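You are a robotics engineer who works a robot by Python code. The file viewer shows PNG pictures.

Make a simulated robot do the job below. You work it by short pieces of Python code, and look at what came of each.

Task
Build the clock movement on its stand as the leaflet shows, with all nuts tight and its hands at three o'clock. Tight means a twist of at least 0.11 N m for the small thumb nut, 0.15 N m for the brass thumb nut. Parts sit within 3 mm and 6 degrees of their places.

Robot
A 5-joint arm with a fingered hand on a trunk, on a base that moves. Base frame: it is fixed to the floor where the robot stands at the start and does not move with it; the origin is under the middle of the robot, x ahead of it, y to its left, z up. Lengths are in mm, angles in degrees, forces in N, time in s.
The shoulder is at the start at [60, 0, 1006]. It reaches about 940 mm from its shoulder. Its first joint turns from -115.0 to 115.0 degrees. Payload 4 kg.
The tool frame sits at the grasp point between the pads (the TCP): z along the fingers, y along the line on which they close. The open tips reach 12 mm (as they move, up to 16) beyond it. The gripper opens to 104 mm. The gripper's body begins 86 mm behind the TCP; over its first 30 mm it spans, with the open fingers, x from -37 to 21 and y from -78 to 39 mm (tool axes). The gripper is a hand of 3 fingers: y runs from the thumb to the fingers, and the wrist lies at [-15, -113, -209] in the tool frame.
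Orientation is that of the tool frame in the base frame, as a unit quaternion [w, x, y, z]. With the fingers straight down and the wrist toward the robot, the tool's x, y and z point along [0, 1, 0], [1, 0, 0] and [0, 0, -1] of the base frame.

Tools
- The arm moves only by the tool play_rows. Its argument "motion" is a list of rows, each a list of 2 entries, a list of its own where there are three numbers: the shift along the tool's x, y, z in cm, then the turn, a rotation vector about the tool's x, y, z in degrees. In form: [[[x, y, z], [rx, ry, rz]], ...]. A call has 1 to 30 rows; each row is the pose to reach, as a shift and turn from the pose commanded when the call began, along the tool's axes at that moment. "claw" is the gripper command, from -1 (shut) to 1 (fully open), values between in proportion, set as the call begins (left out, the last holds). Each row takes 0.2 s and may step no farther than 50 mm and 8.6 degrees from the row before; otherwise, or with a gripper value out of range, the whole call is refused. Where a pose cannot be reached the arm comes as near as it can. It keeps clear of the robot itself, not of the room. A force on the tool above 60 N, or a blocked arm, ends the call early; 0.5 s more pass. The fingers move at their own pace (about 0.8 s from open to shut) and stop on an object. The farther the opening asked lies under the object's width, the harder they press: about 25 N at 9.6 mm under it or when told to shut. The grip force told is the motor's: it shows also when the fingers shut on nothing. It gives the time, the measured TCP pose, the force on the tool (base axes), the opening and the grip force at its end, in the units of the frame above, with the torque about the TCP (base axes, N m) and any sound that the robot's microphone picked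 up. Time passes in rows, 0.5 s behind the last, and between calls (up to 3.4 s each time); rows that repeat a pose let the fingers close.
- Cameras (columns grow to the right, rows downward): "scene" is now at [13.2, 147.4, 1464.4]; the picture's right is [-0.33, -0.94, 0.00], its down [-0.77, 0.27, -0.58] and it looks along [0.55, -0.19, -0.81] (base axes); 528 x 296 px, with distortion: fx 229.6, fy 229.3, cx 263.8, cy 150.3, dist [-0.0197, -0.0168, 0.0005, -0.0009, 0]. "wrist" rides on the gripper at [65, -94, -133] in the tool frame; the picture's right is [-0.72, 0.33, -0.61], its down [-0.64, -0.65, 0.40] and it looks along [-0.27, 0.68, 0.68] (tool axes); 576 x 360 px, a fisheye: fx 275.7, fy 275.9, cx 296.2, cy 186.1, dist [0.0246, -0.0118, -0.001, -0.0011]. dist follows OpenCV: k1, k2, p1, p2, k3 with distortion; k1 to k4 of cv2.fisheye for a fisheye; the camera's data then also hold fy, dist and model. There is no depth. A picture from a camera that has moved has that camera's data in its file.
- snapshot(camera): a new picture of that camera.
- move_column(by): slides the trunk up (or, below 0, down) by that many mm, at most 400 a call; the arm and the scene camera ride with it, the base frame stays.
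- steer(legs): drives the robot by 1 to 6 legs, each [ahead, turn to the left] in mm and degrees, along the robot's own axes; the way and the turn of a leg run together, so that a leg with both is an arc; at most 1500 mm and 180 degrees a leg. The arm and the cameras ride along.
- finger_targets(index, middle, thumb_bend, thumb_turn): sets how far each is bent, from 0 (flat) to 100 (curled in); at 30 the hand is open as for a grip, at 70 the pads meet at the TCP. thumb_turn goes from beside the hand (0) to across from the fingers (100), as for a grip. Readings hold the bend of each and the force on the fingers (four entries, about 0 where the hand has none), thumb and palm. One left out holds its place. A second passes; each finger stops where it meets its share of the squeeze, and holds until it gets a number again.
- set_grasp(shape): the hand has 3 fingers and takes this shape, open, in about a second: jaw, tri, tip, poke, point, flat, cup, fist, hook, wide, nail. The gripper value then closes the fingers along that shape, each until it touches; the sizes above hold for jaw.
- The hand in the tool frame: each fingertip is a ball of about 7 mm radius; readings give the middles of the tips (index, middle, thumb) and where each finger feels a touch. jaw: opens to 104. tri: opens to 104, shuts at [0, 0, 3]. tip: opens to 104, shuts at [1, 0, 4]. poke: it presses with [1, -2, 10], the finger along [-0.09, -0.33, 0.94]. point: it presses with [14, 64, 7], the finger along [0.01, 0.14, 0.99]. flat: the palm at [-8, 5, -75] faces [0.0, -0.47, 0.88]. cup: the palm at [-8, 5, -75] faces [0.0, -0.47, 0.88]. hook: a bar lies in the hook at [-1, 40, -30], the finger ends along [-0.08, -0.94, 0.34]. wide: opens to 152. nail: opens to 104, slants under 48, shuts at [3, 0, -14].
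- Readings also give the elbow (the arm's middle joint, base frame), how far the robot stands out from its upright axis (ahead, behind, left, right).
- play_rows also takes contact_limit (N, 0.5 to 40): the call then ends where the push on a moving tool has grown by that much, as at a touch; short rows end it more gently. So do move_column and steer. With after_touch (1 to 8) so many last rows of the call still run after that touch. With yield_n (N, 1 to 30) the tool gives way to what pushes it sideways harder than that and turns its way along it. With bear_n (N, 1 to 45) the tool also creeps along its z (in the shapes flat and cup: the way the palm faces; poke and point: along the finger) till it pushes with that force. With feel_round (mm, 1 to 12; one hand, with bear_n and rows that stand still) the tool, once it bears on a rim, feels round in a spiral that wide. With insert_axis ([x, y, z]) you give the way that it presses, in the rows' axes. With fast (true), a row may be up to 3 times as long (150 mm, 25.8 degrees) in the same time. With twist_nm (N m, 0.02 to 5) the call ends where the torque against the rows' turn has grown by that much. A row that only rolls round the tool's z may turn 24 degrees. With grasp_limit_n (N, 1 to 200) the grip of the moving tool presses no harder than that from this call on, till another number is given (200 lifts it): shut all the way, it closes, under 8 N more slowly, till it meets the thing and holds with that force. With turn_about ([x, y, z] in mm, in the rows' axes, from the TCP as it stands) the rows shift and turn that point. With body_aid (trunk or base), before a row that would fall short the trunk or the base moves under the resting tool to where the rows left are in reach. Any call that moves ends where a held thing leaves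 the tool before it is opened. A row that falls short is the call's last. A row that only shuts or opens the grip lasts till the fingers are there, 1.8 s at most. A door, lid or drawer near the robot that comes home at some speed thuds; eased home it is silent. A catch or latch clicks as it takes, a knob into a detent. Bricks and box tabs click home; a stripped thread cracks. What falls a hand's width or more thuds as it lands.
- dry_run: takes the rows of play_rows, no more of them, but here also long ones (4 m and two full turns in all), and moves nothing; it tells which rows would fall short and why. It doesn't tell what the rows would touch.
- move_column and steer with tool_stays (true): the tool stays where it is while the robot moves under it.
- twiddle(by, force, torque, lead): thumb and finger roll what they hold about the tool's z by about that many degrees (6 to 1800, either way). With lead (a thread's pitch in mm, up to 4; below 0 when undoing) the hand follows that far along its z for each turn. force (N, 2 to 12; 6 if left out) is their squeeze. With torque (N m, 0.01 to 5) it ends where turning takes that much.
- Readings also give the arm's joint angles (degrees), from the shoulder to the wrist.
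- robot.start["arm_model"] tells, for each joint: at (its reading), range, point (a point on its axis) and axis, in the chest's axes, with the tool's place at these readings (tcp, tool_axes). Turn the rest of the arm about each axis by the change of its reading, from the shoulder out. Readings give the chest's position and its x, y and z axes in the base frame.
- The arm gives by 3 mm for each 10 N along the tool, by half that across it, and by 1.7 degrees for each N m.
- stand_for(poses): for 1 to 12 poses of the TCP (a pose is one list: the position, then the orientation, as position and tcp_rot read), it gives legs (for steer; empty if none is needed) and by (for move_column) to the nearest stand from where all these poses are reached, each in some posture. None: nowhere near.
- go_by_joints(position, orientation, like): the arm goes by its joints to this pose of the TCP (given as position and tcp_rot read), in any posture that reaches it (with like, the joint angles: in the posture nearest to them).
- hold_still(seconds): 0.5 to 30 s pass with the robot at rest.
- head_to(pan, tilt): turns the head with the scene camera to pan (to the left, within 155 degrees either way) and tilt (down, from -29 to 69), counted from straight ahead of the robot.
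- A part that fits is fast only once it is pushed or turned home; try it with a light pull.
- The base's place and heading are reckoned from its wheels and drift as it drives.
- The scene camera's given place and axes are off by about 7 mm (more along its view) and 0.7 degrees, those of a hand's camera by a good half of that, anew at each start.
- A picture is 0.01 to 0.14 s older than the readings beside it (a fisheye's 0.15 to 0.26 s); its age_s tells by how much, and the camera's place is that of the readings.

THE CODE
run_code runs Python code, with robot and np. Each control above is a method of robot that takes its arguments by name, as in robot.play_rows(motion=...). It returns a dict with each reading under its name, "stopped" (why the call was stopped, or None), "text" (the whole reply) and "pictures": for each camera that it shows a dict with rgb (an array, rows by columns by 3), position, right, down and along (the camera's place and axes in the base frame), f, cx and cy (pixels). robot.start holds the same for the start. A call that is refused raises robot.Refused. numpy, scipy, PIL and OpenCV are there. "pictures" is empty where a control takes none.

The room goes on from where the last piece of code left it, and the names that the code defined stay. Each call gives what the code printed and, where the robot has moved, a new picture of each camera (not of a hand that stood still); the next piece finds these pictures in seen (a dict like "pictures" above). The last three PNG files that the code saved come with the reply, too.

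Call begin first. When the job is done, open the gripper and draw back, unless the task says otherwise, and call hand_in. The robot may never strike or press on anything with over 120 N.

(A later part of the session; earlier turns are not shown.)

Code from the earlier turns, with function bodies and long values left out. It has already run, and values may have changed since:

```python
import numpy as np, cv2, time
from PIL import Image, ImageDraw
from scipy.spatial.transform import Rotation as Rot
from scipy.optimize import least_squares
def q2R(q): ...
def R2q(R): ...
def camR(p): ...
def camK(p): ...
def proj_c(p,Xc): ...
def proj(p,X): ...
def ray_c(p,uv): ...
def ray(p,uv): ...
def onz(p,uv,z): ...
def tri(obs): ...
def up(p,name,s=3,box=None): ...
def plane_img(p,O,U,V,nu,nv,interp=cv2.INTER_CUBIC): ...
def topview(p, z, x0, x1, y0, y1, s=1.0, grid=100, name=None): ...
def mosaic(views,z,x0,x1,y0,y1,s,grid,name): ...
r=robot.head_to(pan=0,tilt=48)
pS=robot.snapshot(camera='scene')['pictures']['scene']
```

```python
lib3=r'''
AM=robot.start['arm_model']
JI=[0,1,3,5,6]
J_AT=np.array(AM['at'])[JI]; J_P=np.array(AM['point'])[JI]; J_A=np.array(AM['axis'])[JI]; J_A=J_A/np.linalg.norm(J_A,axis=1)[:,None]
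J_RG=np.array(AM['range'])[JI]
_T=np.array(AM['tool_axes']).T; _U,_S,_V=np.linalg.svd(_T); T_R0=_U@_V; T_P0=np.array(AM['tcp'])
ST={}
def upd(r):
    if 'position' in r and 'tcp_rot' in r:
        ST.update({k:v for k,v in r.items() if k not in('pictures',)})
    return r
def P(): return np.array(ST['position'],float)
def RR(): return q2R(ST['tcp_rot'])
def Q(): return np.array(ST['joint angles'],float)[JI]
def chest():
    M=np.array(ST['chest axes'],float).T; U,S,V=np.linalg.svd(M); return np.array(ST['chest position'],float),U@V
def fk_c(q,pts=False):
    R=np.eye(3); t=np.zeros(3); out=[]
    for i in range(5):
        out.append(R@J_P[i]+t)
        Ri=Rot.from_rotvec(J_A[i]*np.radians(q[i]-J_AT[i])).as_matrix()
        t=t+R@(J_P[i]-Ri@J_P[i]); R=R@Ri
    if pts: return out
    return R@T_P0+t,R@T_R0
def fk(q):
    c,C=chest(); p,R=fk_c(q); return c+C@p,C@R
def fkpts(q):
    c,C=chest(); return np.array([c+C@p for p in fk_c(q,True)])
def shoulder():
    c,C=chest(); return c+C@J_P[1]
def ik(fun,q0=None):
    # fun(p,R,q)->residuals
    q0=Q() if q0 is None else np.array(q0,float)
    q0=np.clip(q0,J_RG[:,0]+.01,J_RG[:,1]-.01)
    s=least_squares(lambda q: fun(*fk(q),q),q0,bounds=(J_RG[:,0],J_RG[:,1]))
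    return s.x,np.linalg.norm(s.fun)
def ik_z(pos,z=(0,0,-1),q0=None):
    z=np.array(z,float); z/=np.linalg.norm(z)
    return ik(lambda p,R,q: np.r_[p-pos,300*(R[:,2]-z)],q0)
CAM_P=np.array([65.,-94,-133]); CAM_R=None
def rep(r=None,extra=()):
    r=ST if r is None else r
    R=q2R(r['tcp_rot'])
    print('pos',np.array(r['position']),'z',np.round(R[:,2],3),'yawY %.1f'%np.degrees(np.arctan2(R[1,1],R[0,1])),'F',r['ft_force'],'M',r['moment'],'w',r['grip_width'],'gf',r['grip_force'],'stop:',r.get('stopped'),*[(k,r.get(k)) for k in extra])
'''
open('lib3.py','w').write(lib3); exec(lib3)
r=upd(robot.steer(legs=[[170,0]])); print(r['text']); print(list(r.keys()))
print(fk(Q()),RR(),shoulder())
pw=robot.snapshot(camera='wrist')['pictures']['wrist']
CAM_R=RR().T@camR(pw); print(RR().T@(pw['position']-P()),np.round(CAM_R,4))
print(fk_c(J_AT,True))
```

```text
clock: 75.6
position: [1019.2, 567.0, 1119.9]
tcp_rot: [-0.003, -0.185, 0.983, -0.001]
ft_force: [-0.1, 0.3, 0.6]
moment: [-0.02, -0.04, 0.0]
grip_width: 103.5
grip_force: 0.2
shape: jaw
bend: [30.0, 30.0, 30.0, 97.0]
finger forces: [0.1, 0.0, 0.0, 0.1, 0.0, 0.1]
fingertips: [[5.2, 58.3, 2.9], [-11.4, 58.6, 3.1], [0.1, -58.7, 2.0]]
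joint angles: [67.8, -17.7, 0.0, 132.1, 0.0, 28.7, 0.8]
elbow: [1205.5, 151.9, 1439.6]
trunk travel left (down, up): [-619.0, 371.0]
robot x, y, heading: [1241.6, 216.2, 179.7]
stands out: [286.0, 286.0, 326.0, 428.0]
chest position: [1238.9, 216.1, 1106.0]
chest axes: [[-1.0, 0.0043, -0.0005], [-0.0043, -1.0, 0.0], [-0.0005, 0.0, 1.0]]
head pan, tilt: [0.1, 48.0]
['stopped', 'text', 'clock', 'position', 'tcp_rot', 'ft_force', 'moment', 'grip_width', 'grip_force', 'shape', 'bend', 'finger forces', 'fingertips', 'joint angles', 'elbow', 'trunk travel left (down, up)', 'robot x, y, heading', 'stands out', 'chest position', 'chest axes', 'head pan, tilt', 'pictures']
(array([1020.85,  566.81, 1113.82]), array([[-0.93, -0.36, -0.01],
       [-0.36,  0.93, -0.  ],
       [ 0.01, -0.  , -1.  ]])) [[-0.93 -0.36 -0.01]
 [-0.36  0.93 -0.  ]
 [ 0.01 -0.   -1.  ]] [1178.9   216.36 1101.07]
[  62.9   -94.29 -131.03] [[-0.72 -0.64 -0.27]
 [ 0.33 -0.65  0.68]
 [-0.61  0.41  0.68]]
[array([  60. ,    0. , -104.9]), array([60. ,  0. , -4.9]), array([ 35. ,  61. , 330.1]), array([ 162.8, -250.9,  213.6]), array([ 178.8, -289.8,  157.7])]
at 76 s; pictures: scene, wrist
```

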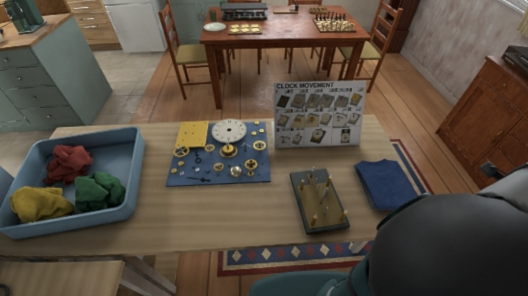

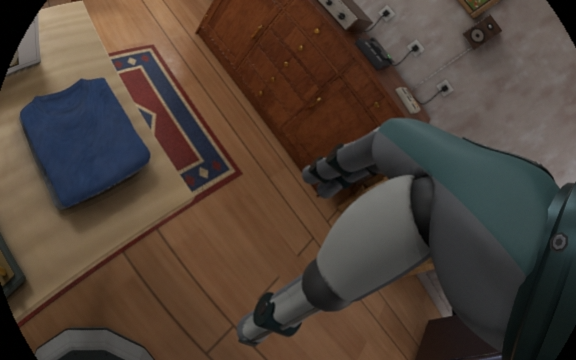

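```python
r=upd(robot.hold_still(seconds=0.5)); rep()
pw=robot.snapshot(camera='wrist')['pictures']['wrist']
print(RR().T@(pw['position']-P()))
pS2=robot.snapshot(camera='scene')['pictures']['scene']
print(onz(pS2,[(274,148),(361,145)],750))
print(tri([(pS,(274.5,63.5)),(pS2,(275,82))]),tri([(pS,(357,62)),(pS2,(368,80))]))
print(onz(pS2,[(290,172),(327,168),(349,229),(306,235)],765))
print(onz(pS2,[(166,186),(271,181),(265,118),(180,121)],750))
up(pS2,'s.png',5,(150,70,400,250));
```

```text
pos [1021.8  568.5 1119.1] z [-0.01 -0.   -1.  ] yawY 111.3 F [0.7, -0.4, -0.6] M [0.02, 0.04, -0.02] w 103.5 gf 0.1 stop: None
[  65.84  -94.48 -131.72]
[[462.39  95.36 750.  ]
 [443.39 524.58 750.  ]]
(array([ 307.61,   97.49, 1015.39]), [array([-0.2,  0. ]), array([ 0.3, -0. ])]) (array([ 312.2 ,  505.43, 1028.61]), [array([ 0.3, -0.2]), array([-0.3,  0.2])])
[[617.94 159.23 765.  ]
 [596.69 324.33 765.  ]
 [874.71 352.81 765.  ]
 [895.32 194.28 765.  ]]
[[ 678.83 -367.09  750.  ]
 [ 654.34   76.25  750.  ]
 [ 238.13   53.3   750.  ]
 [ 261.19 -408.66  750.  ]]
at 76 s; pictures: scene, wrist, s.png
```

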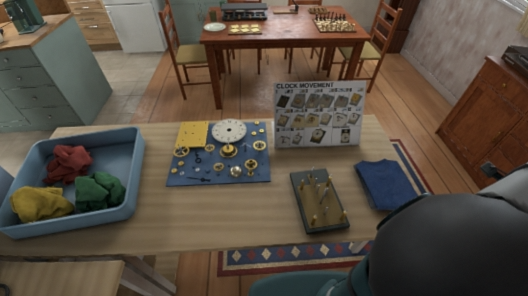

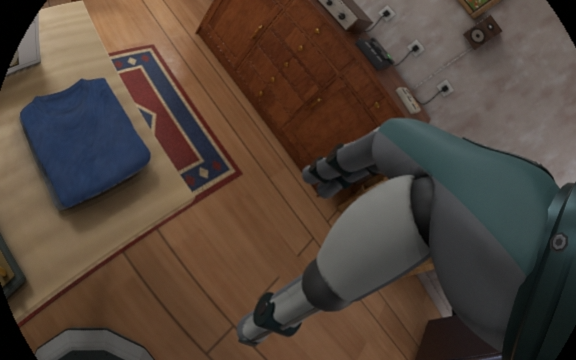

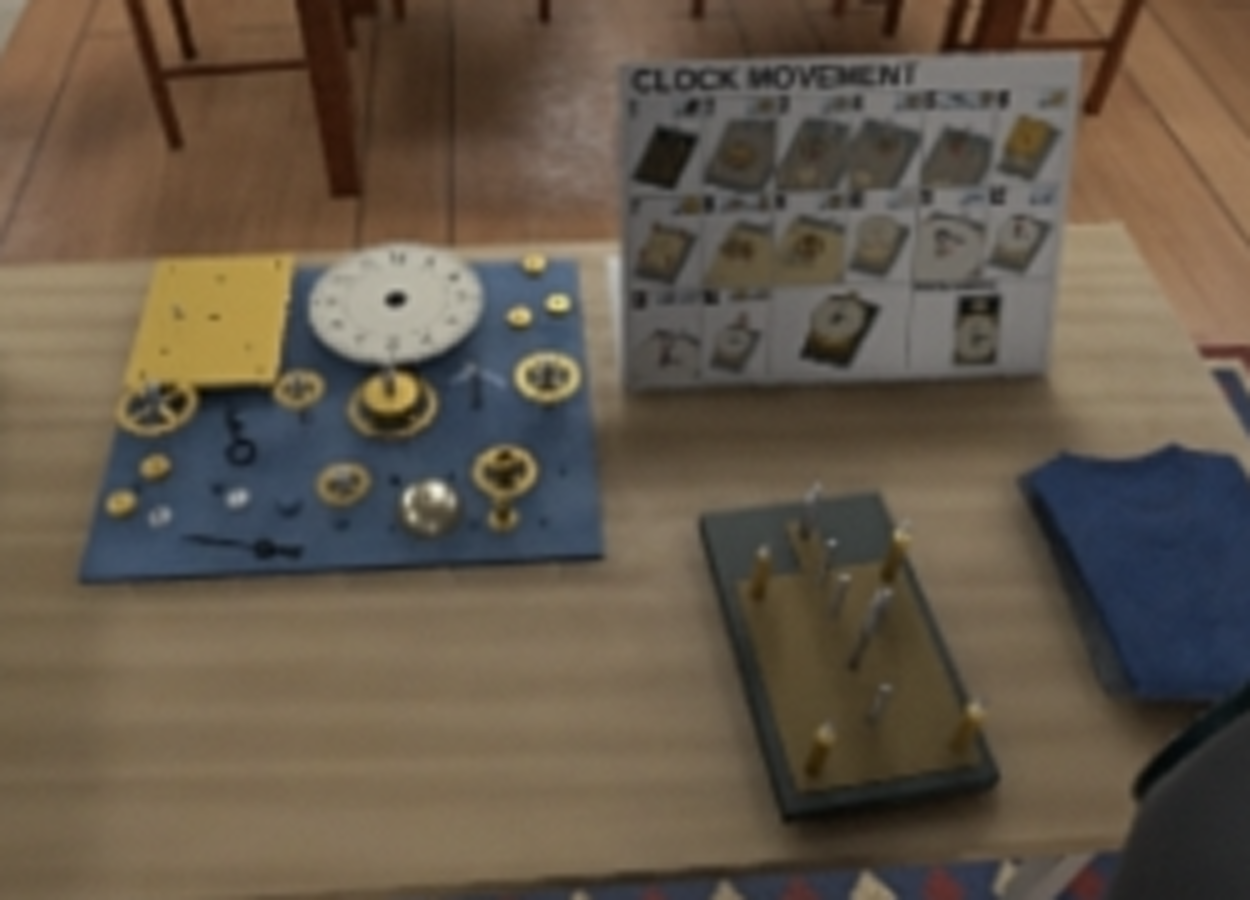

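```python
lib4=r'''
CAM_R=np.array([[-0.72,0.33,-0.61],[-0.64,-0.65,0.40],[-0.27,0.68,0.68]]).T
_p0=robot.start['pictures']['wrist']; CAM_R=q2R(robot.start['tcp_rot']).T@camR(_p0)
WP={k:_p0[k] for k in('f','fy','cx','cy','dist','model')}
def hand_pts(shut=False):
    y0,y1=(-55,45) if shut else (-68,74)
    pts=[[x,y,z] for x in(-28,24) for y in(y0,y1) for z in(-129,-40)]
    pts+=[[x,y,11] for x in (-20,14) for y in ((-16,16) if shut else (-68,68))]
    pts+=[[65+a,-94+b,-133+c] for a in(-25,25) for b in (-25,25) for c in(-25,15)]
    pts+=[[-15+a,-113+b,-209+c] for a in(-50,50) for b in (-50,50) for c in(-50,50)]
    return np.array(pts,float)
def ik_view(campos,target,pix,q0=None,roll=None,w=0.3):
    d=np.array(target,float)-campos; d/=np.linalg.norm(d); v=CAM_R@ray_c(WP,pix)[0]
    def f(p,R,q):
        e=np.r_[p+R@CAM_P-campos,300*(R@v-d)]
        return e
    return ik(f,q0)
def gj(q):
    p,R=fk(q); like=[float(q[0]),float(q[1]),0,float(q[2]),0,float(q[3]),float(q[4])]
    r=upd(robot.go_by_joints(position=[float(x) for x in p],orientation=R2q(R),like=like))
    ST['cmd']=(p,R); return r
def snap(c='wrist'): return robot.snapshot(camera=c)['pictures'][c]
'''
open('lib4.py','w').write(lib4); exec(lib4)
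LO=np.array([462,95,750.]); LU=np.array([-19,430,0.]); LU/=np.linalg.norm(LU)
LV=np.array([310,300,1022.])-np.array([453,310,750.]); LV-=LU*(LV@LU); LH=np.linalg.norm(LV); LV/=LH
LN=np.cross(LU,LV); print(LN,LH)
def leaf(u,v): return LO+LU*u+LV*v
for pix in [(190,150),(120,90),(100,180),(250,80)]:
  for roll in (-90,0,90):
    t=leaf(215,150); q,e=ik_view(t+LN*280,t,pix,[0,20,90,20,roll]); p,R=fk(q)
    H=p+hand_pts(True)@R.T
    print(pix,roll,q,round(e,1),'clear',((H-LO)@LN).min().round(),'zmin',H[:,2].min().round(),p)
```

```text
[0.88 0.04 0.47] 307.4401953828615
(190, 150) -90 [   1.03   40.47   99.93  -26.95 -125.46] 42.3 clear 100.0 zmin 951.0 [457.46 269.49 999.63]
(190, 150) 0 [   1.03   40.47   99.93  -26.95 -125.46] 42.3 clear 100.0 zmin 951.0 [457.47 269.49 999.63]
(190, 150) 90 [   1.03   40.47   99.93  -26.95 -125.46] 42.3 clear 100.0 zmin 951.0 [457.47 269.49 999.63]
(120, 90) -90 [ 12.76  37.55 101.44 -41.   -52.6 ] 0.0 clear 137.0 zmin 977.0 [ 476.26  397.77 1038.73]
(120, 90) 0 [ 12.76  37.55 101.44 -41.   -52.6 ] 0.0 clear 137.0 zmin 977.0 [ 476.26  397.77 1038.73]
(120, 90) 90 [ 18.42  43.09 104.8  -12.03  42.65] 0.0 clear 137.0 zmin 844.0 [569.41 385.07 863.17]
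(100, 180) -90 [ 18.96  43.45 103.42 -41.04  12.09] 0.0 clear 128.0 zmin 929.0 [507.58 426.55 951.04]
(100, 180) 0 [ 18.96  43.45 103.42 -41.04  12.09] 0.0 clear 128.0 zmin 929.0 [507.58 426.55 951.04]
(100, 180) 90 [ 11.35  44.4  110.83 -16.77 103.51] 0.0 clear 128.0 zmin 823.0 [565.87 310.41 850.23]
(250, 80) -90 [ 15.01  42.9   89.09  -2.05 -36.46] 0.0 clear 114.0 zmin 917.0 [502.82 409.62 935.24]
(250, 80) 0 [ 15.01  42.9   89.09  -2.05 -36.46] 0.0 clear 114.0 zmin 917.0 [502.82 409.62 935.24]
(250, 80) 90 [ 15.01  42.9   89.09  -2.05 -36.46] 0.0 clear 114.0 zmin 917.0 [502.82 409.62 935.24]
at 76 s; pictures: none, as the robot has not moved
```

```python
r=upd(robot.play_rows(motion=[[[0,0,0],[0,0,0]]]*4,claw=-0.8)); rep()
t=leaf(215,150); q,e=ik_view(t+LN*280,t,(120,90),[12,37,101,-41,-52])
r=gj(q); rep(); print(ST['cmd'][0],Q(),q,ST['chest position'])
r=upd(robot.hold_still(seconds=0.5)); rep()
pw=snap()
def leafimg(p,u0,u1,v0,v1,s): return plane_img(p,leaf(u0,v1),LU/s,-LV/s,int((u1-u0)*s),int((v1-v0)*s))
Image.fromarray(leafimg(pw,-20,450,-20,330,3)).save('leaf.png')
```

```text
pos [1021.7  568.5 1119.1] z [-0.01 -0.   -1.  ] yawY 111.3 F [0.6, 0.4, 1.0] M [-0.01, 0.02, 0.0] w 9.8 gf 0.0 stop: None
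pos [ 475.3  399.5 1039.1] z [-0.61  0.63 -0.47] yawY -149.3 F [-0.1, 0.8, 0.4] M [0.01, -0.02, -0.03] w 9.9 gf 0.0 stop: None
[ 476.27  397.77 1038.73] [ 12.8  38.  101.6 -41.5 -52.6] [ 12.76  37.54 101.44 -41.   -52.6 ] [1239.0, 215.6, 1106.3]
pos [ 475.4  399.2 1039.2] z [-0.61  0.63 -0.48] yawY -149.4 F [-0.1, 0.1, 0.4] M [-0.02, -0.01, -0.01] w 9.9 gf 0.0 stop: None
at 82 s; pictures: scene, wrist, leaf.png
```

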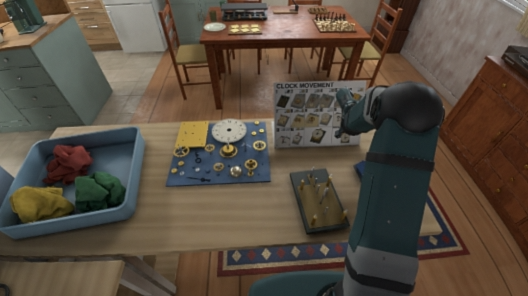

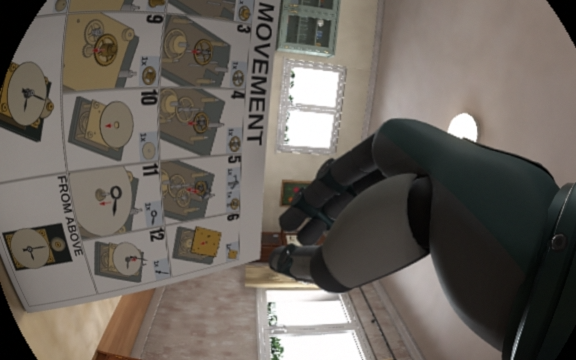

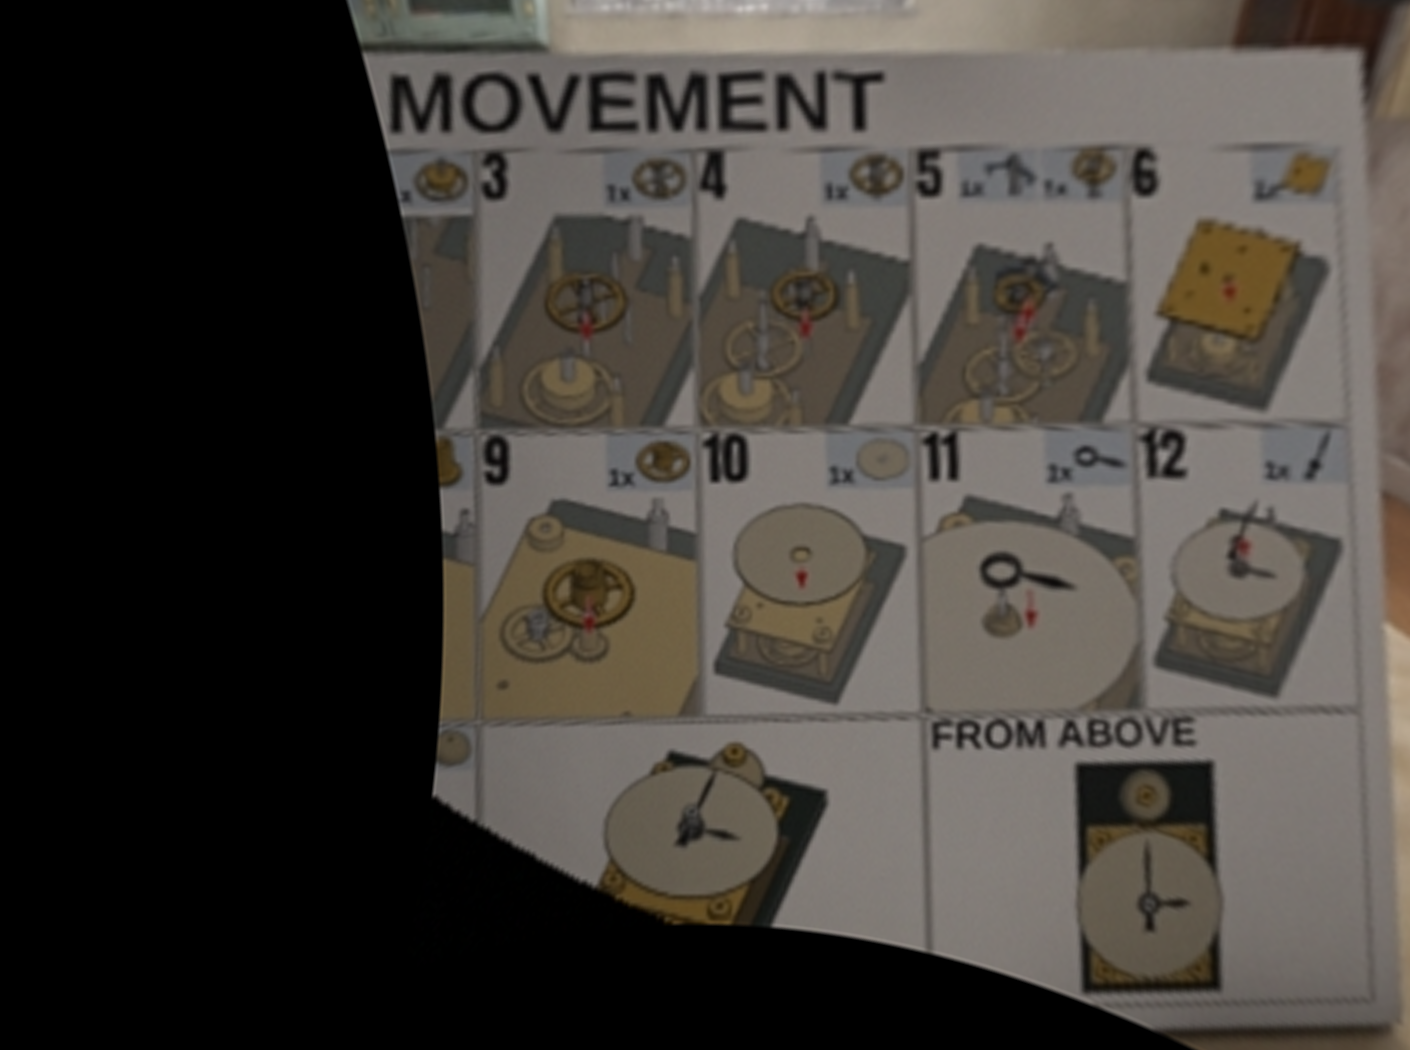

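```python
lib5=r'''
def rows_from(poses,base):
    p0,R0=base; rows=[]
    for p,R in poses:
        rows.append([[float(x) for x in R0.T@(p-p0)/10],[float(x) for x in np.degrees(Rot.from_matrix(R0.T@R).as_rotvec())]])
    return rows
def play(poses,**kw):
    r=None
    for i in range(0,len(poses),30):
        ch=poses[i:i+30]
        r=upd(robot.play_rows(motion=rows_from(ch,ST['cmd']),**kw))
        if r['stopped']:
            ST['cmd']=(P(),RR()); ST['cmd_lost']=True; return r
        ST['cmd']=ch[-1]
    return r
def jpath(qa,qb,mm=35,deg=6):
    n=1
    while True:
        ps=[fk(qa+(qb-qa)*k/n) for k in range(n+1)]
        if all(np.linalg.norm(a[0]-b[0])<mm and np.degrees(Rot.from_matrix(a[1].T@b[1]).magnitude())<deg for a,b in zip(ps,ps[1:])): return ps[1:]
        n+=1
def qcmd():
    pc,Rc=ST['cmd']
    return ik(lambda p,R,q: np.r_[p-pc,300*Rot.from_matrix(Rc.T@R).as_rotvec()])[0]
def still(n=2,**kw): return play([ST['cmd']]*n,**kw)
'''
open('lib5.py','w').write(lib5); exec(lib5)
def leaf_clear(p,R):
    H=p+hand_pts(True)@R.T
    return ((H-LO)@LN).min(), (H[:,2]-np.where(H[:,0]>560,890,770)).min()
def plan_leaf(u,v,dist,q0):
    t=leaf(u,v); best=None
    for pix in [(130,110),(110,180),(200,90),(150,180)]:
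        vv=CAM_R@ray_c(WP,pix)[0]
        def f(p,R,q):
            c=p+R@CAM_P; a,b=leaf_clear(p,R)
            return np.r_[c+R@vv*dist-t, 60*(R@vv+LN), 3*min(0,a-40),3*min(0,b-30),0.02*(q-q0)]
        for roll in (-100,-50,10):
            qq=q0.copy(); qq[4]=roll
            q,e=ik(f,qq)
            if best is None or e<best[1]: best=(q,e,pix)
    return best
plans=[]; q0=Q()
for u,v in [(330,235),(190,235),(60,235),(60,140),(190,140),(330,140),(330,50),(190,50),(60,50)]:
    q,e,pix=plan_leaf(u,v,170,q0); plans.append((u,v,q))
    cl=np.array([leaf_clear(*x) for x in jpath(q0,q)]).min(0)
    print(u,v,q,round(e,1),pix,cl); q0=q
```

```text
330 235 [ 18.73  59.5   58.39 -20.92 -41.49] 10.4 (130, 110) [39.45 84.8 ]
190 235 [  5.24  52.17  73.63 -36.09 -68.5 ] 10.3 (130, 110) [ 32.59 132.38]
60 235 [ -7.86  51.69  76.18 -38.79 -92.49] 10.3 (130, 110) [ 34.81 142.67]
60 140 [ -7.52  53.38  86.55 -48.46 -88.88] 12.0 (130, 110) [37.41 29.7 ]
190 140 [  6.21  53.91  84.3  -45.97 -65.87] 11.5 (130, 110) [34.36 27.49]
330 140 [ 20.44  60.68  71.44 -33.51 -37.54] 10.3 (130, 110) [32.72 29.29]
330 50 [25.69 68.82 57.35 12.06 -0.03] 27.8 (130, 110) [26.1  17.21]
190 50 [16.4  60.05 76.33  0.64  3.36] 36.2 (130, 110) [33.9  27.85]
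60 50 [ 4.42 57.2  80.96  1.99 -4.4 ] 44.0 (200, 90) [33.69 27.98]
at 82 s; pictures: none, as the robot has not moved
```

```python
LP=[]
for u,v,q in plans[:6]:
    r=play(jpath(qcmd(),q)+[fk(q)]*1,contact_limit=8) if False else play(jpath(qcmd(),q)+[fk(q)]*2)
    rep(); print('   cmd',ST['cmd'][0])
    if r['stopped']: break
    LP.append(snap())
def enh(im):
    im=im.astype(np.float32); hi=np.percentile(im,97); im=np.clip(im*235/hi,0,255)
    bl=cv2.GaussianBlur(im,(0,0),3); return np.clip(im+0.8*(im-bl),0,255).astype(np.uint8)
a=[enh(leafimg(LP[2],-10,150,175,290,5)),enh(leafimg(LP[1],130,290,175,290,5))]
Image.fromarray(np.hstack(a)).save('l1.png')
a=[enh(leafimg(LP[0],275,435,175,290,5)),enh(leafimg(LP[3],-10,150,80,195,5))]
Image.fromarray(np.hstack(a)).save('l2.png')
a=[enh(leafimg(LP[4],130,290,80,195,5)),enh(leafimg(LP[5],275,435,80,195,5))]
Image.fromarray(np.hstack(a)).save('l3.png')
```

```text
pos [ 359.9  512.1 1043.6] z [-0.57  0.61 -0.55] yawY -160.9 F [0.2, -0.2, 0.4] M [0.02, -0.05, 0.02] w 9.9 gf 0.2 stop: None
   cmd [ 358.85  510.77 1043.68]
pos [ 348.6  325.6 1078.2] z [-0.74  0.64 -0.21] yawY -134.5 F [-0.1, 0.3, 0.6] M [-0.03, -0.03, 0.02] w 9.9 gf 0.0 stop: None
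   cmd [ 349.77  322.9  1077.18]
pos [ 352.4  143.  1082.1] z [-0.87  0.49  0.04] yawY -119.4 F [0.4, -0.7, -0.3] M [0.01, 0.01, 0.01] w 9.9 gf 0.0 stop: None
   cmd [ 353.61  142.   1084.24]
pos [ 395.7  151.7 1003.8] z [-0.87  0.49 -0.03] yawY -119.7 F [-0.6, 0.3, 1.1] M [0.03, -0.02, 0.02] w 9.9 gf 0.0 stop: None
   cmd [ 394.47  151.25 1004.47]
pos [393.4 331.2 994.9] z [-0.72  0.63 -0.28] yawY -136.6 F [0.6, -1.0, -0.2] M [0.01, 0.02, -0.05] w 9.9 gf 0.0 stop: None
   cmd [392.62 331.05 994.04]
pos [405.  520.1 953.4] z [-0.54  0.6  -0.59] yawY -165.5 F [0.3, 0.2, 0.3] M [-0.02, -0.02, -0.01] w 9.9 gf 0.1 stop: None
   cmd [406.35 517.6  952.84]
at 92 s; pictures: scene, wrist, l1.png, l2.png, l3.png
```

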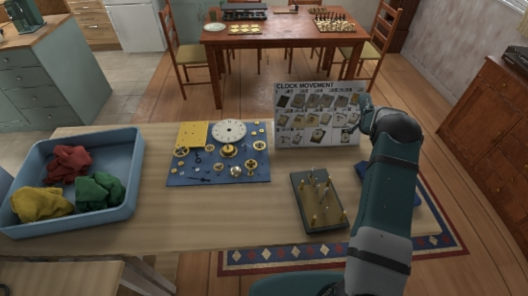

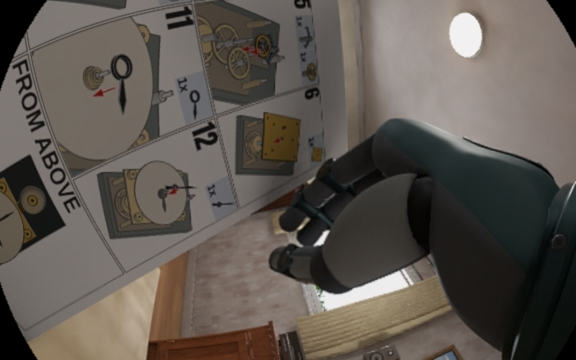

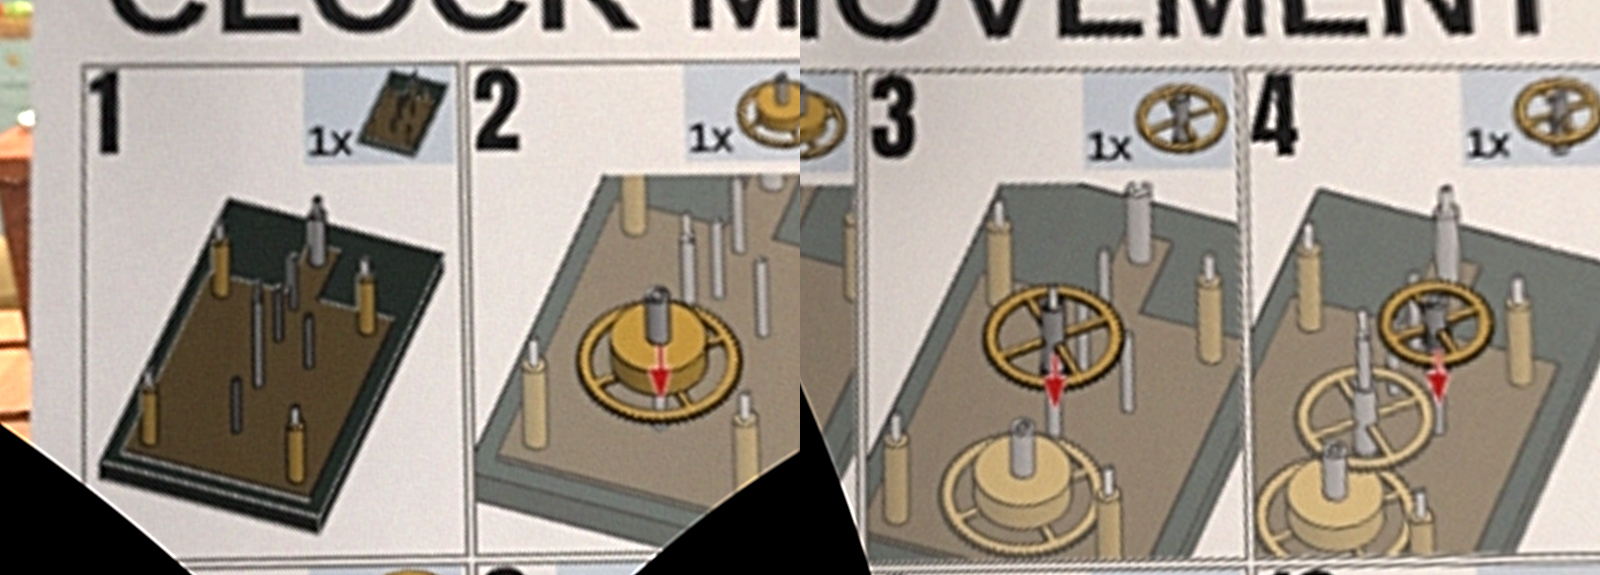

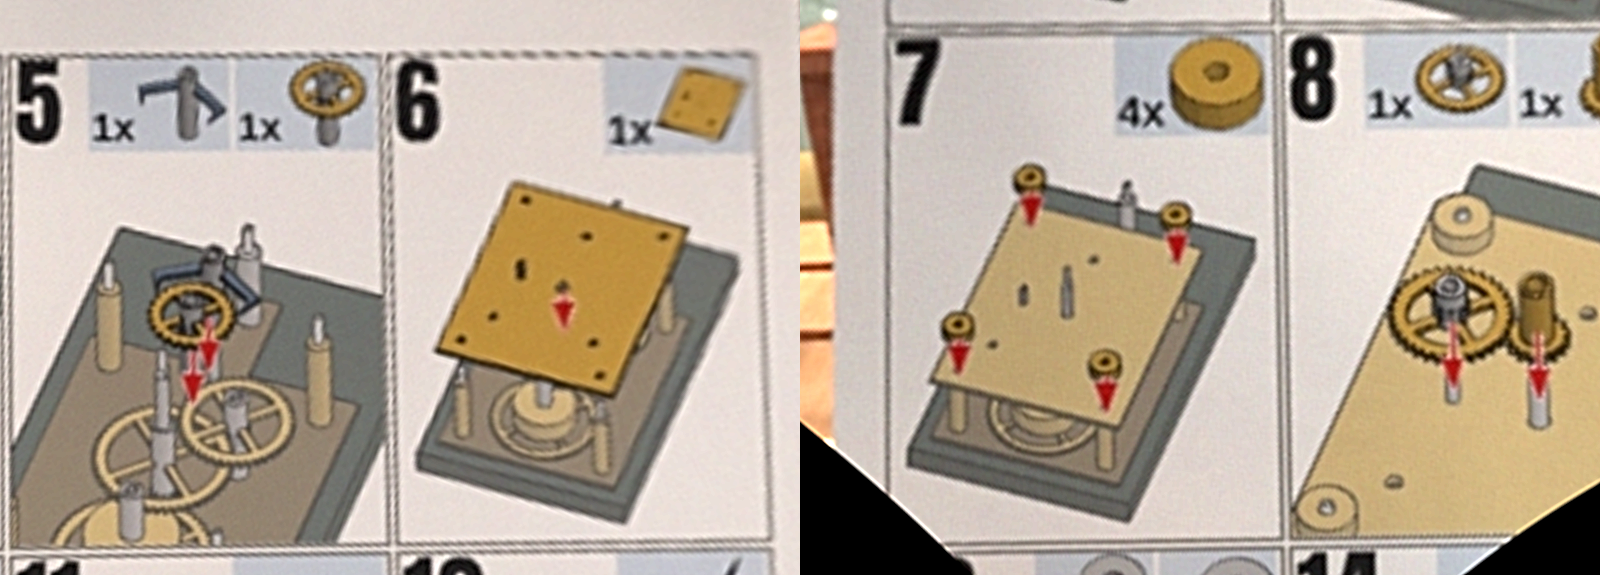

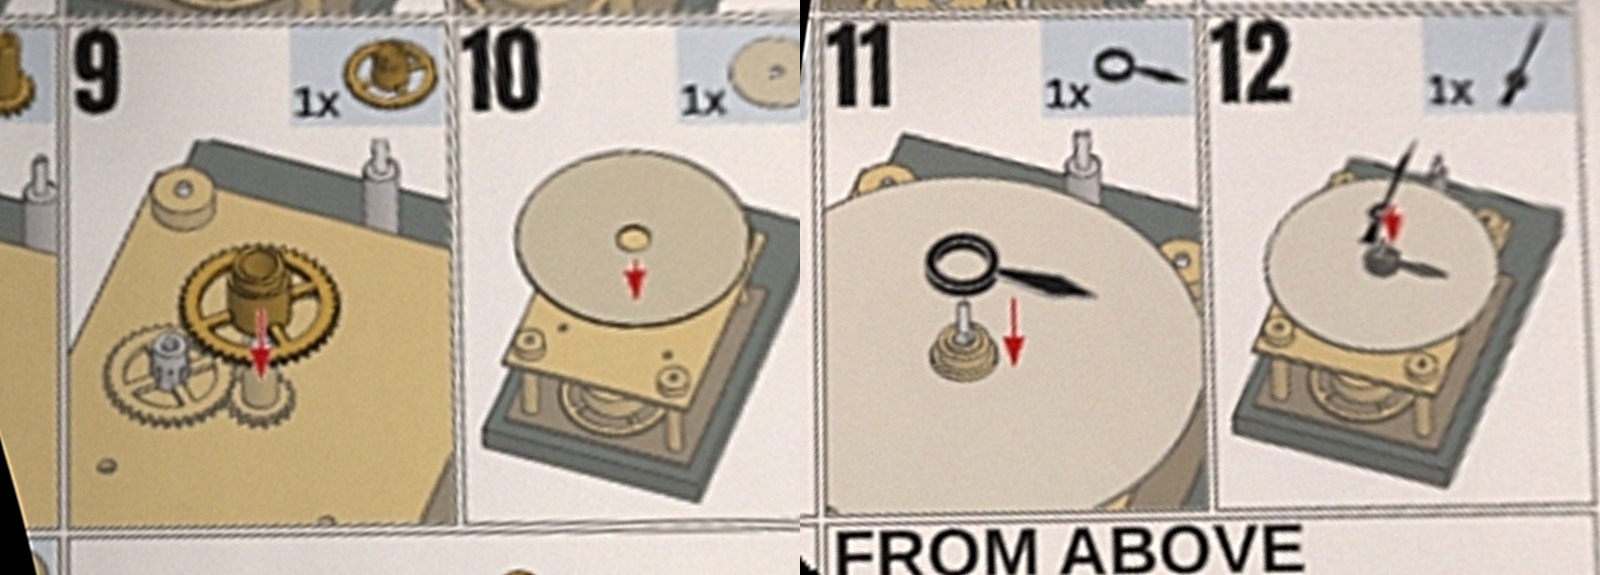

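```python
for u,v,q in plans[6:]:
    r=play(jpath(qcmd(),q)+[fk(q)]*2)
    rep()
    if r['stopped']: break
    LP.append(snap())
a=[enh(leafimg(LP[8],-10,150,-5,110,5)),enh(leafimg(LP[7],130,290,-5,110,5))]
Image.fromarray(np.hstack(a)).save('l1.png')
a=[enh(leafimg(LP[6],275,435,-5,110,5)),enh(leafimg(LP[4],60,220,80,195,5))]
Image.fromarray(np.hstack(a)).save('l2.png')
```

```text
pos [481.9 539.4 809.5] z [-0.08  0.04 -1.  ] yawY 153.9 F [0.5, 0.0, -1.0] M [0.0, 0.0, -0.02] w 9.9 gf 0.0 stop: None
pos [485.7 406.  813.2] z [-0.12 -0.   -0.99] yawY 160.6 F [1.0, 0.4, 0.0] M [-0.02, -0.02, -0.01] w 9.9 gf 0.0 stop: None
pos [488.2 262.  809.7] z [-0.05  0.05 -1.  ] yawY 178.8 F [0.9, 0.2, 0.3] M [0.0, 0.0, 0.0] w 9.9 gf 0.0 stop: None
at 97 s; pictures: scene, wrist, l1.png, l2.png
```

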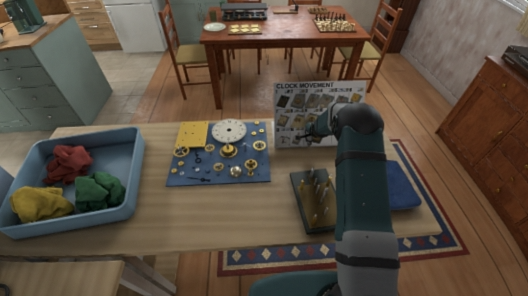

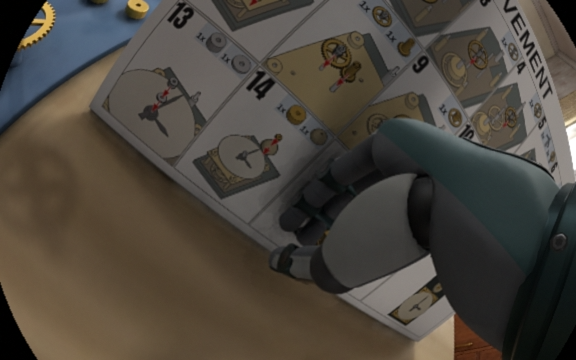

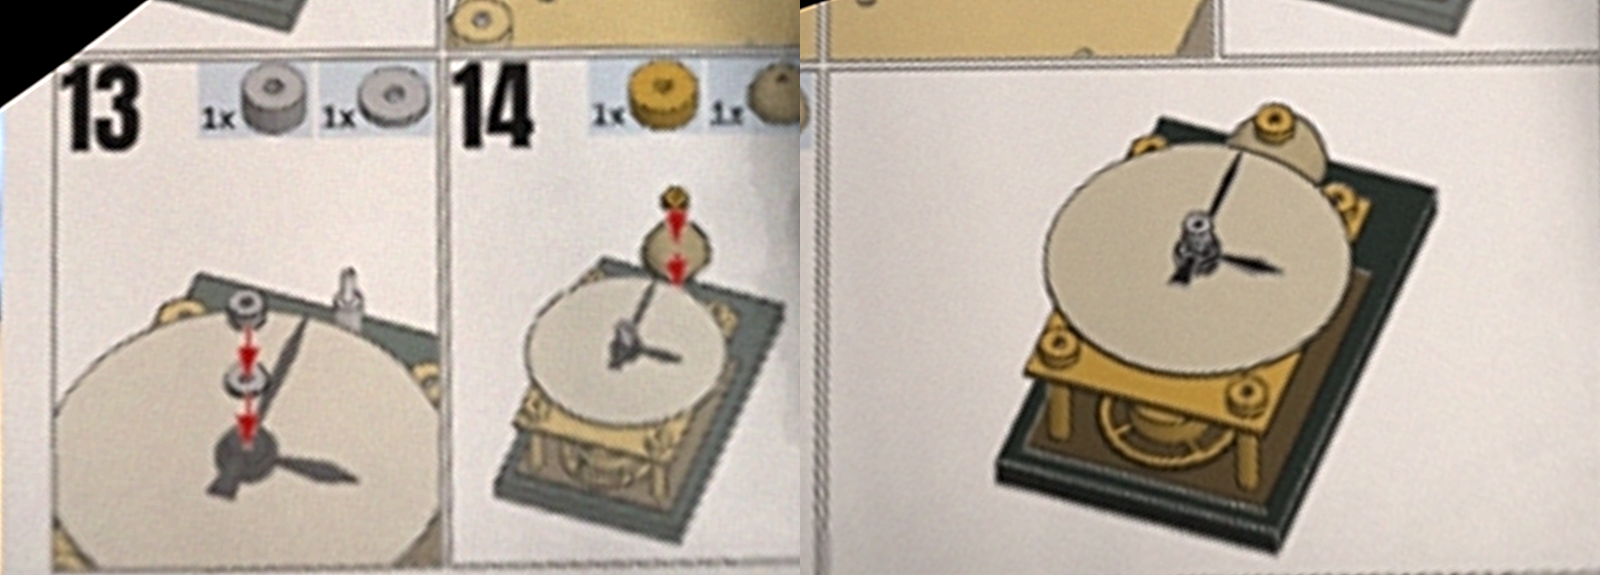

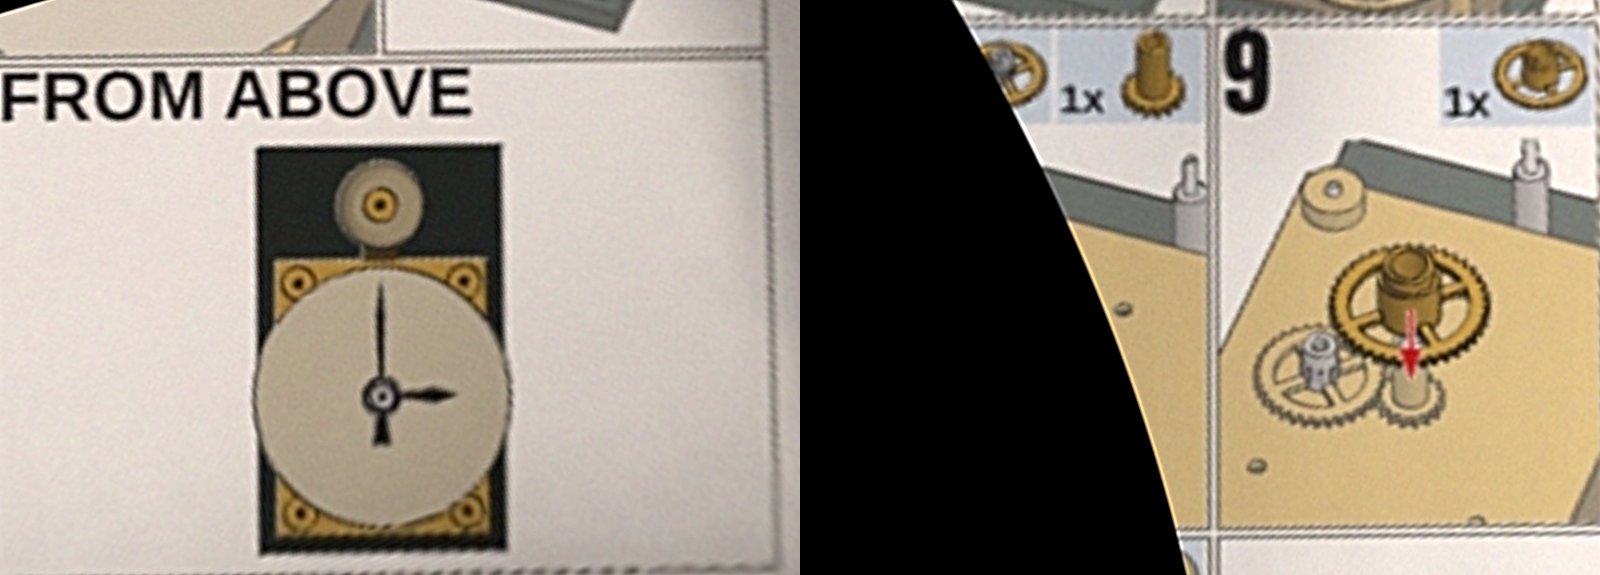

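```python
lib6=r'''
def pd(pos,z=(0,0,-1),q0=None):
    pos=np.array(pos,float); c,C=chest(); d=C.T@(pos-c)-[60,0,0]
    q,e=ik_z(pos,z,[-np.degrees(np.arctan2(d[1],d[0])),30,90,20,0] if q0 is None else q0)
    if e>1.5: print('IK error',pos,round(e,1))
    return pos,fk(q)[1]
def qd(pos,z=(0,0,-1)):
    pos=np.array(pos,float); c,C=chest(); d=C.T@(pos-c)-[60,0,0]
    return ik_z(pos,z,[-np.degrees(np.arctan2(d[1],d[0])),30,90,20,0])
def line(pos,step=30,z=(0,0,-1)):
    a=ST['cmd'][0]; pos=np.array(pos,float); n=max(1,int(np.ceil(np.linalg.norm(pos-a)/step)))
    return [pd(a+(pos-a)*k/n,z) for k in range(1,n+1)]
def mv(pos,step=30,hold=1,z=(0,0,-1),**kw):
    ps=line(pos,step,z); return play(ps+[ps[-1]]*hold,**kw)
def mj(q,hold=2,**kw): return play(jpath(qcmd(),np.array(q,float))+[fk(q)]*hold,**kw)
VIEWS={}
def view(name):
    p=snap(); p=dict(p); p['cmd']=ST['cmd']; p['tcp']=(P(),RR()); p['base']=ST['robot x, y, heading']; VIEWS[name]=p; return p
'''
open('lib6.py','w').write(lib6); exec(lib6)
mj(qd([540,262,900])[0],hold=0); mv([600,262,1000]); rep()
tgt=np.array([760,262,810.])
sv=[]
for cp,pix in [((760,262,1080),(150,160)),((900,262,1030),(150,160)),((800,110,1040),(150,160)),((800,420,1040),(150,160)),((640,262,1060),(150,160))]:
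    best=None
    for roll in(-90,-30,30,90):
        vv=CAM_R@ray_c(WP,pix)[0]; d=tgt-cp; d=d/np.linalg.norm(d)
        q,e=ik(lambda p,R,q: np.r_[p+R@CAM_P-cp,100*(R@vv-d),0.02*q[4]],[0,20,90,50,roll])
        if best is None or e<best[1]: best=(q,e)
    q,e=best; p,R=fk(q); H=p+hand_pts(True)@R.T
    print(cp,q,round(e,1),H[:,2].min().round(),p,((H-LO)@LN).min().round()); sv.append(q)
```

```text
pos [ 600.3  261.9 1002.8] z [-0.  0. -1.] yawY 174.0 F [-0.8, -0.5, -0.4] M [0.01, -0.01, -0.01] w 9.9 gf 0.1 stop: None
(760, 262, 1080) [  8.87  29.07 103.09  34.73 -55.09] 1.1 913.0 [681.55 316.4  932.91] 243.0
(900, 262, 1030) [ 22.83   9.7  147.   -16.71 -16.06] 7.1 900.0 [817.87 364.81 913.86] 375.0
(800, 110, 1040) [ -28.32   27.42  119.5    42.4  -146.85] 35.2 854.0 [813.68  57.15 872.92] 346.0
(800, 420, 1040) [ 39.58  28.03 116.96  51.36  31.86] 31.9 873.0 [898.7  409.02 894.66] 415.0
(640, 262, 1060) [  5.22  58.76  59.2   74.67 -65.57] 1.3 866.0 [622.93 295.2  888.66] 154.0
at 100 s; pictures: scene, wrist
```

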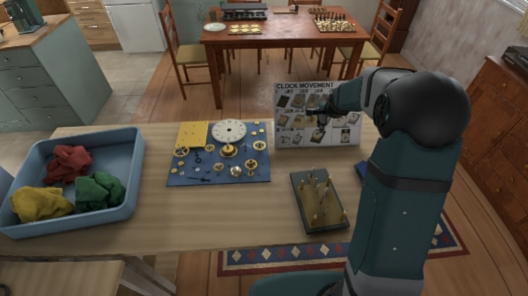

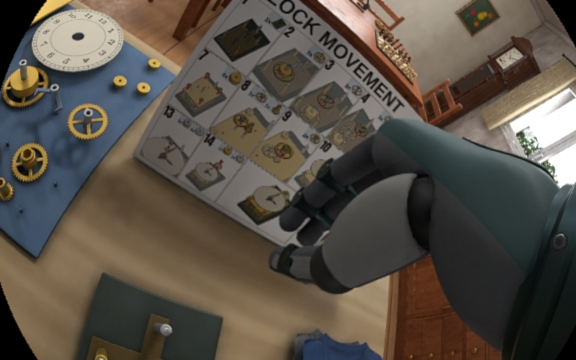

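```python
r=upd(robot.set_grasp(shape='nail')); print(r['text'])
ims=[]
for i,pos in enumerate([(760,330,970),(860,330,970),(860,420,970),(760,420,970)]):
    mv(pos,hold=2); rep(); ims.append(view(f's{i}'))
Image.fromarray(np.vstack([np.hstack([up(ims[i],None,2,(0,0,380,360)) for i in (0,1)]),np.hstack([up(ims[i],None,2,(0,0,380,360)) for i in (2,3)])])).save('a.png')
```

```text
clock: 100.7
position: [599.9, 261.9, 1002.5]
tcp_rot: [0.0, -0.669, 0.743, 0.001]
ft_force: [-0.3, 0.2, 0.4]
moment: [0.04, 0.03, 0.03]
grip_width: 94.7
grip_force: 0.0
shape: nail
bend: [33.0, 92.0, 34.0, 98.0]
finger forces: [0.0, 0.0, 0.0, 0.0, 0.0, 0.0]
fingertips: [[0.5, 54.0, 4.4], [-9.3, -4.2, -45.9], [0.4, -57.9, 1.9]]
joint angles: [5.7, 23.0, 0.0, 105.8, 0.0, 14.2, 0.1]
elbow: [1012.8, 236.0, 1401.2]
trunk travel left (down, up): [-619.0, 371.0]
robot x, y, heading: [1241.7, 216.2, 179.6]
stands out: [703.0, 286.0, 326.0, 326.0]
chest position: [1239.1, 215.7, 1106.3]
chest axes: [[-1.0, 0.0044, 0.0], [-0.0044, -1.0, -0.0001], [0.0, -0.0001, 1.0]]
head pan, tilt: [0.1, 48.0]
pos [760.1 330.7 970.7] z [ 0.  0. -1.] yawY 162.9 F [0.2, -0.3, -0.6] M [-0.01, -0.02, 0.03] w 94.4 gf 0.1 stop: None
IK error [835. 330. 970.] 6.6
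IK error [860. 330. 970.] 24.2
pos [824.3 329.5 968.9] z [ 0.01 -0.   -1.  ] yawY 160.0 F [-0.6, -0.3, -0.6] M [0.01, 0.01, -0.01] w 94.4 gf 0.1 stop: None
IK error [860. 360. 970.] 16.2
IK error [860. 390. 970.] 6.2
pos [820.5 420.9 970.3] z [-0.04  0.01 -1.  ] yawY 146.9 F [0.9, 0.7, 0.7] M [-0.05, 0.0, 0.0] w 94.4 gf 0.1 stop: None
pos [721.1 418.  973.5] z [-0.04  0.01 -1.  ] yawY 153.8 F [0.6, 0.2, -0.3] M [-0.02, 0.01, 0.0] w 94.4 gf 0.0 stop: None
at 111 s; pictures: scene, wrist, a.png
```

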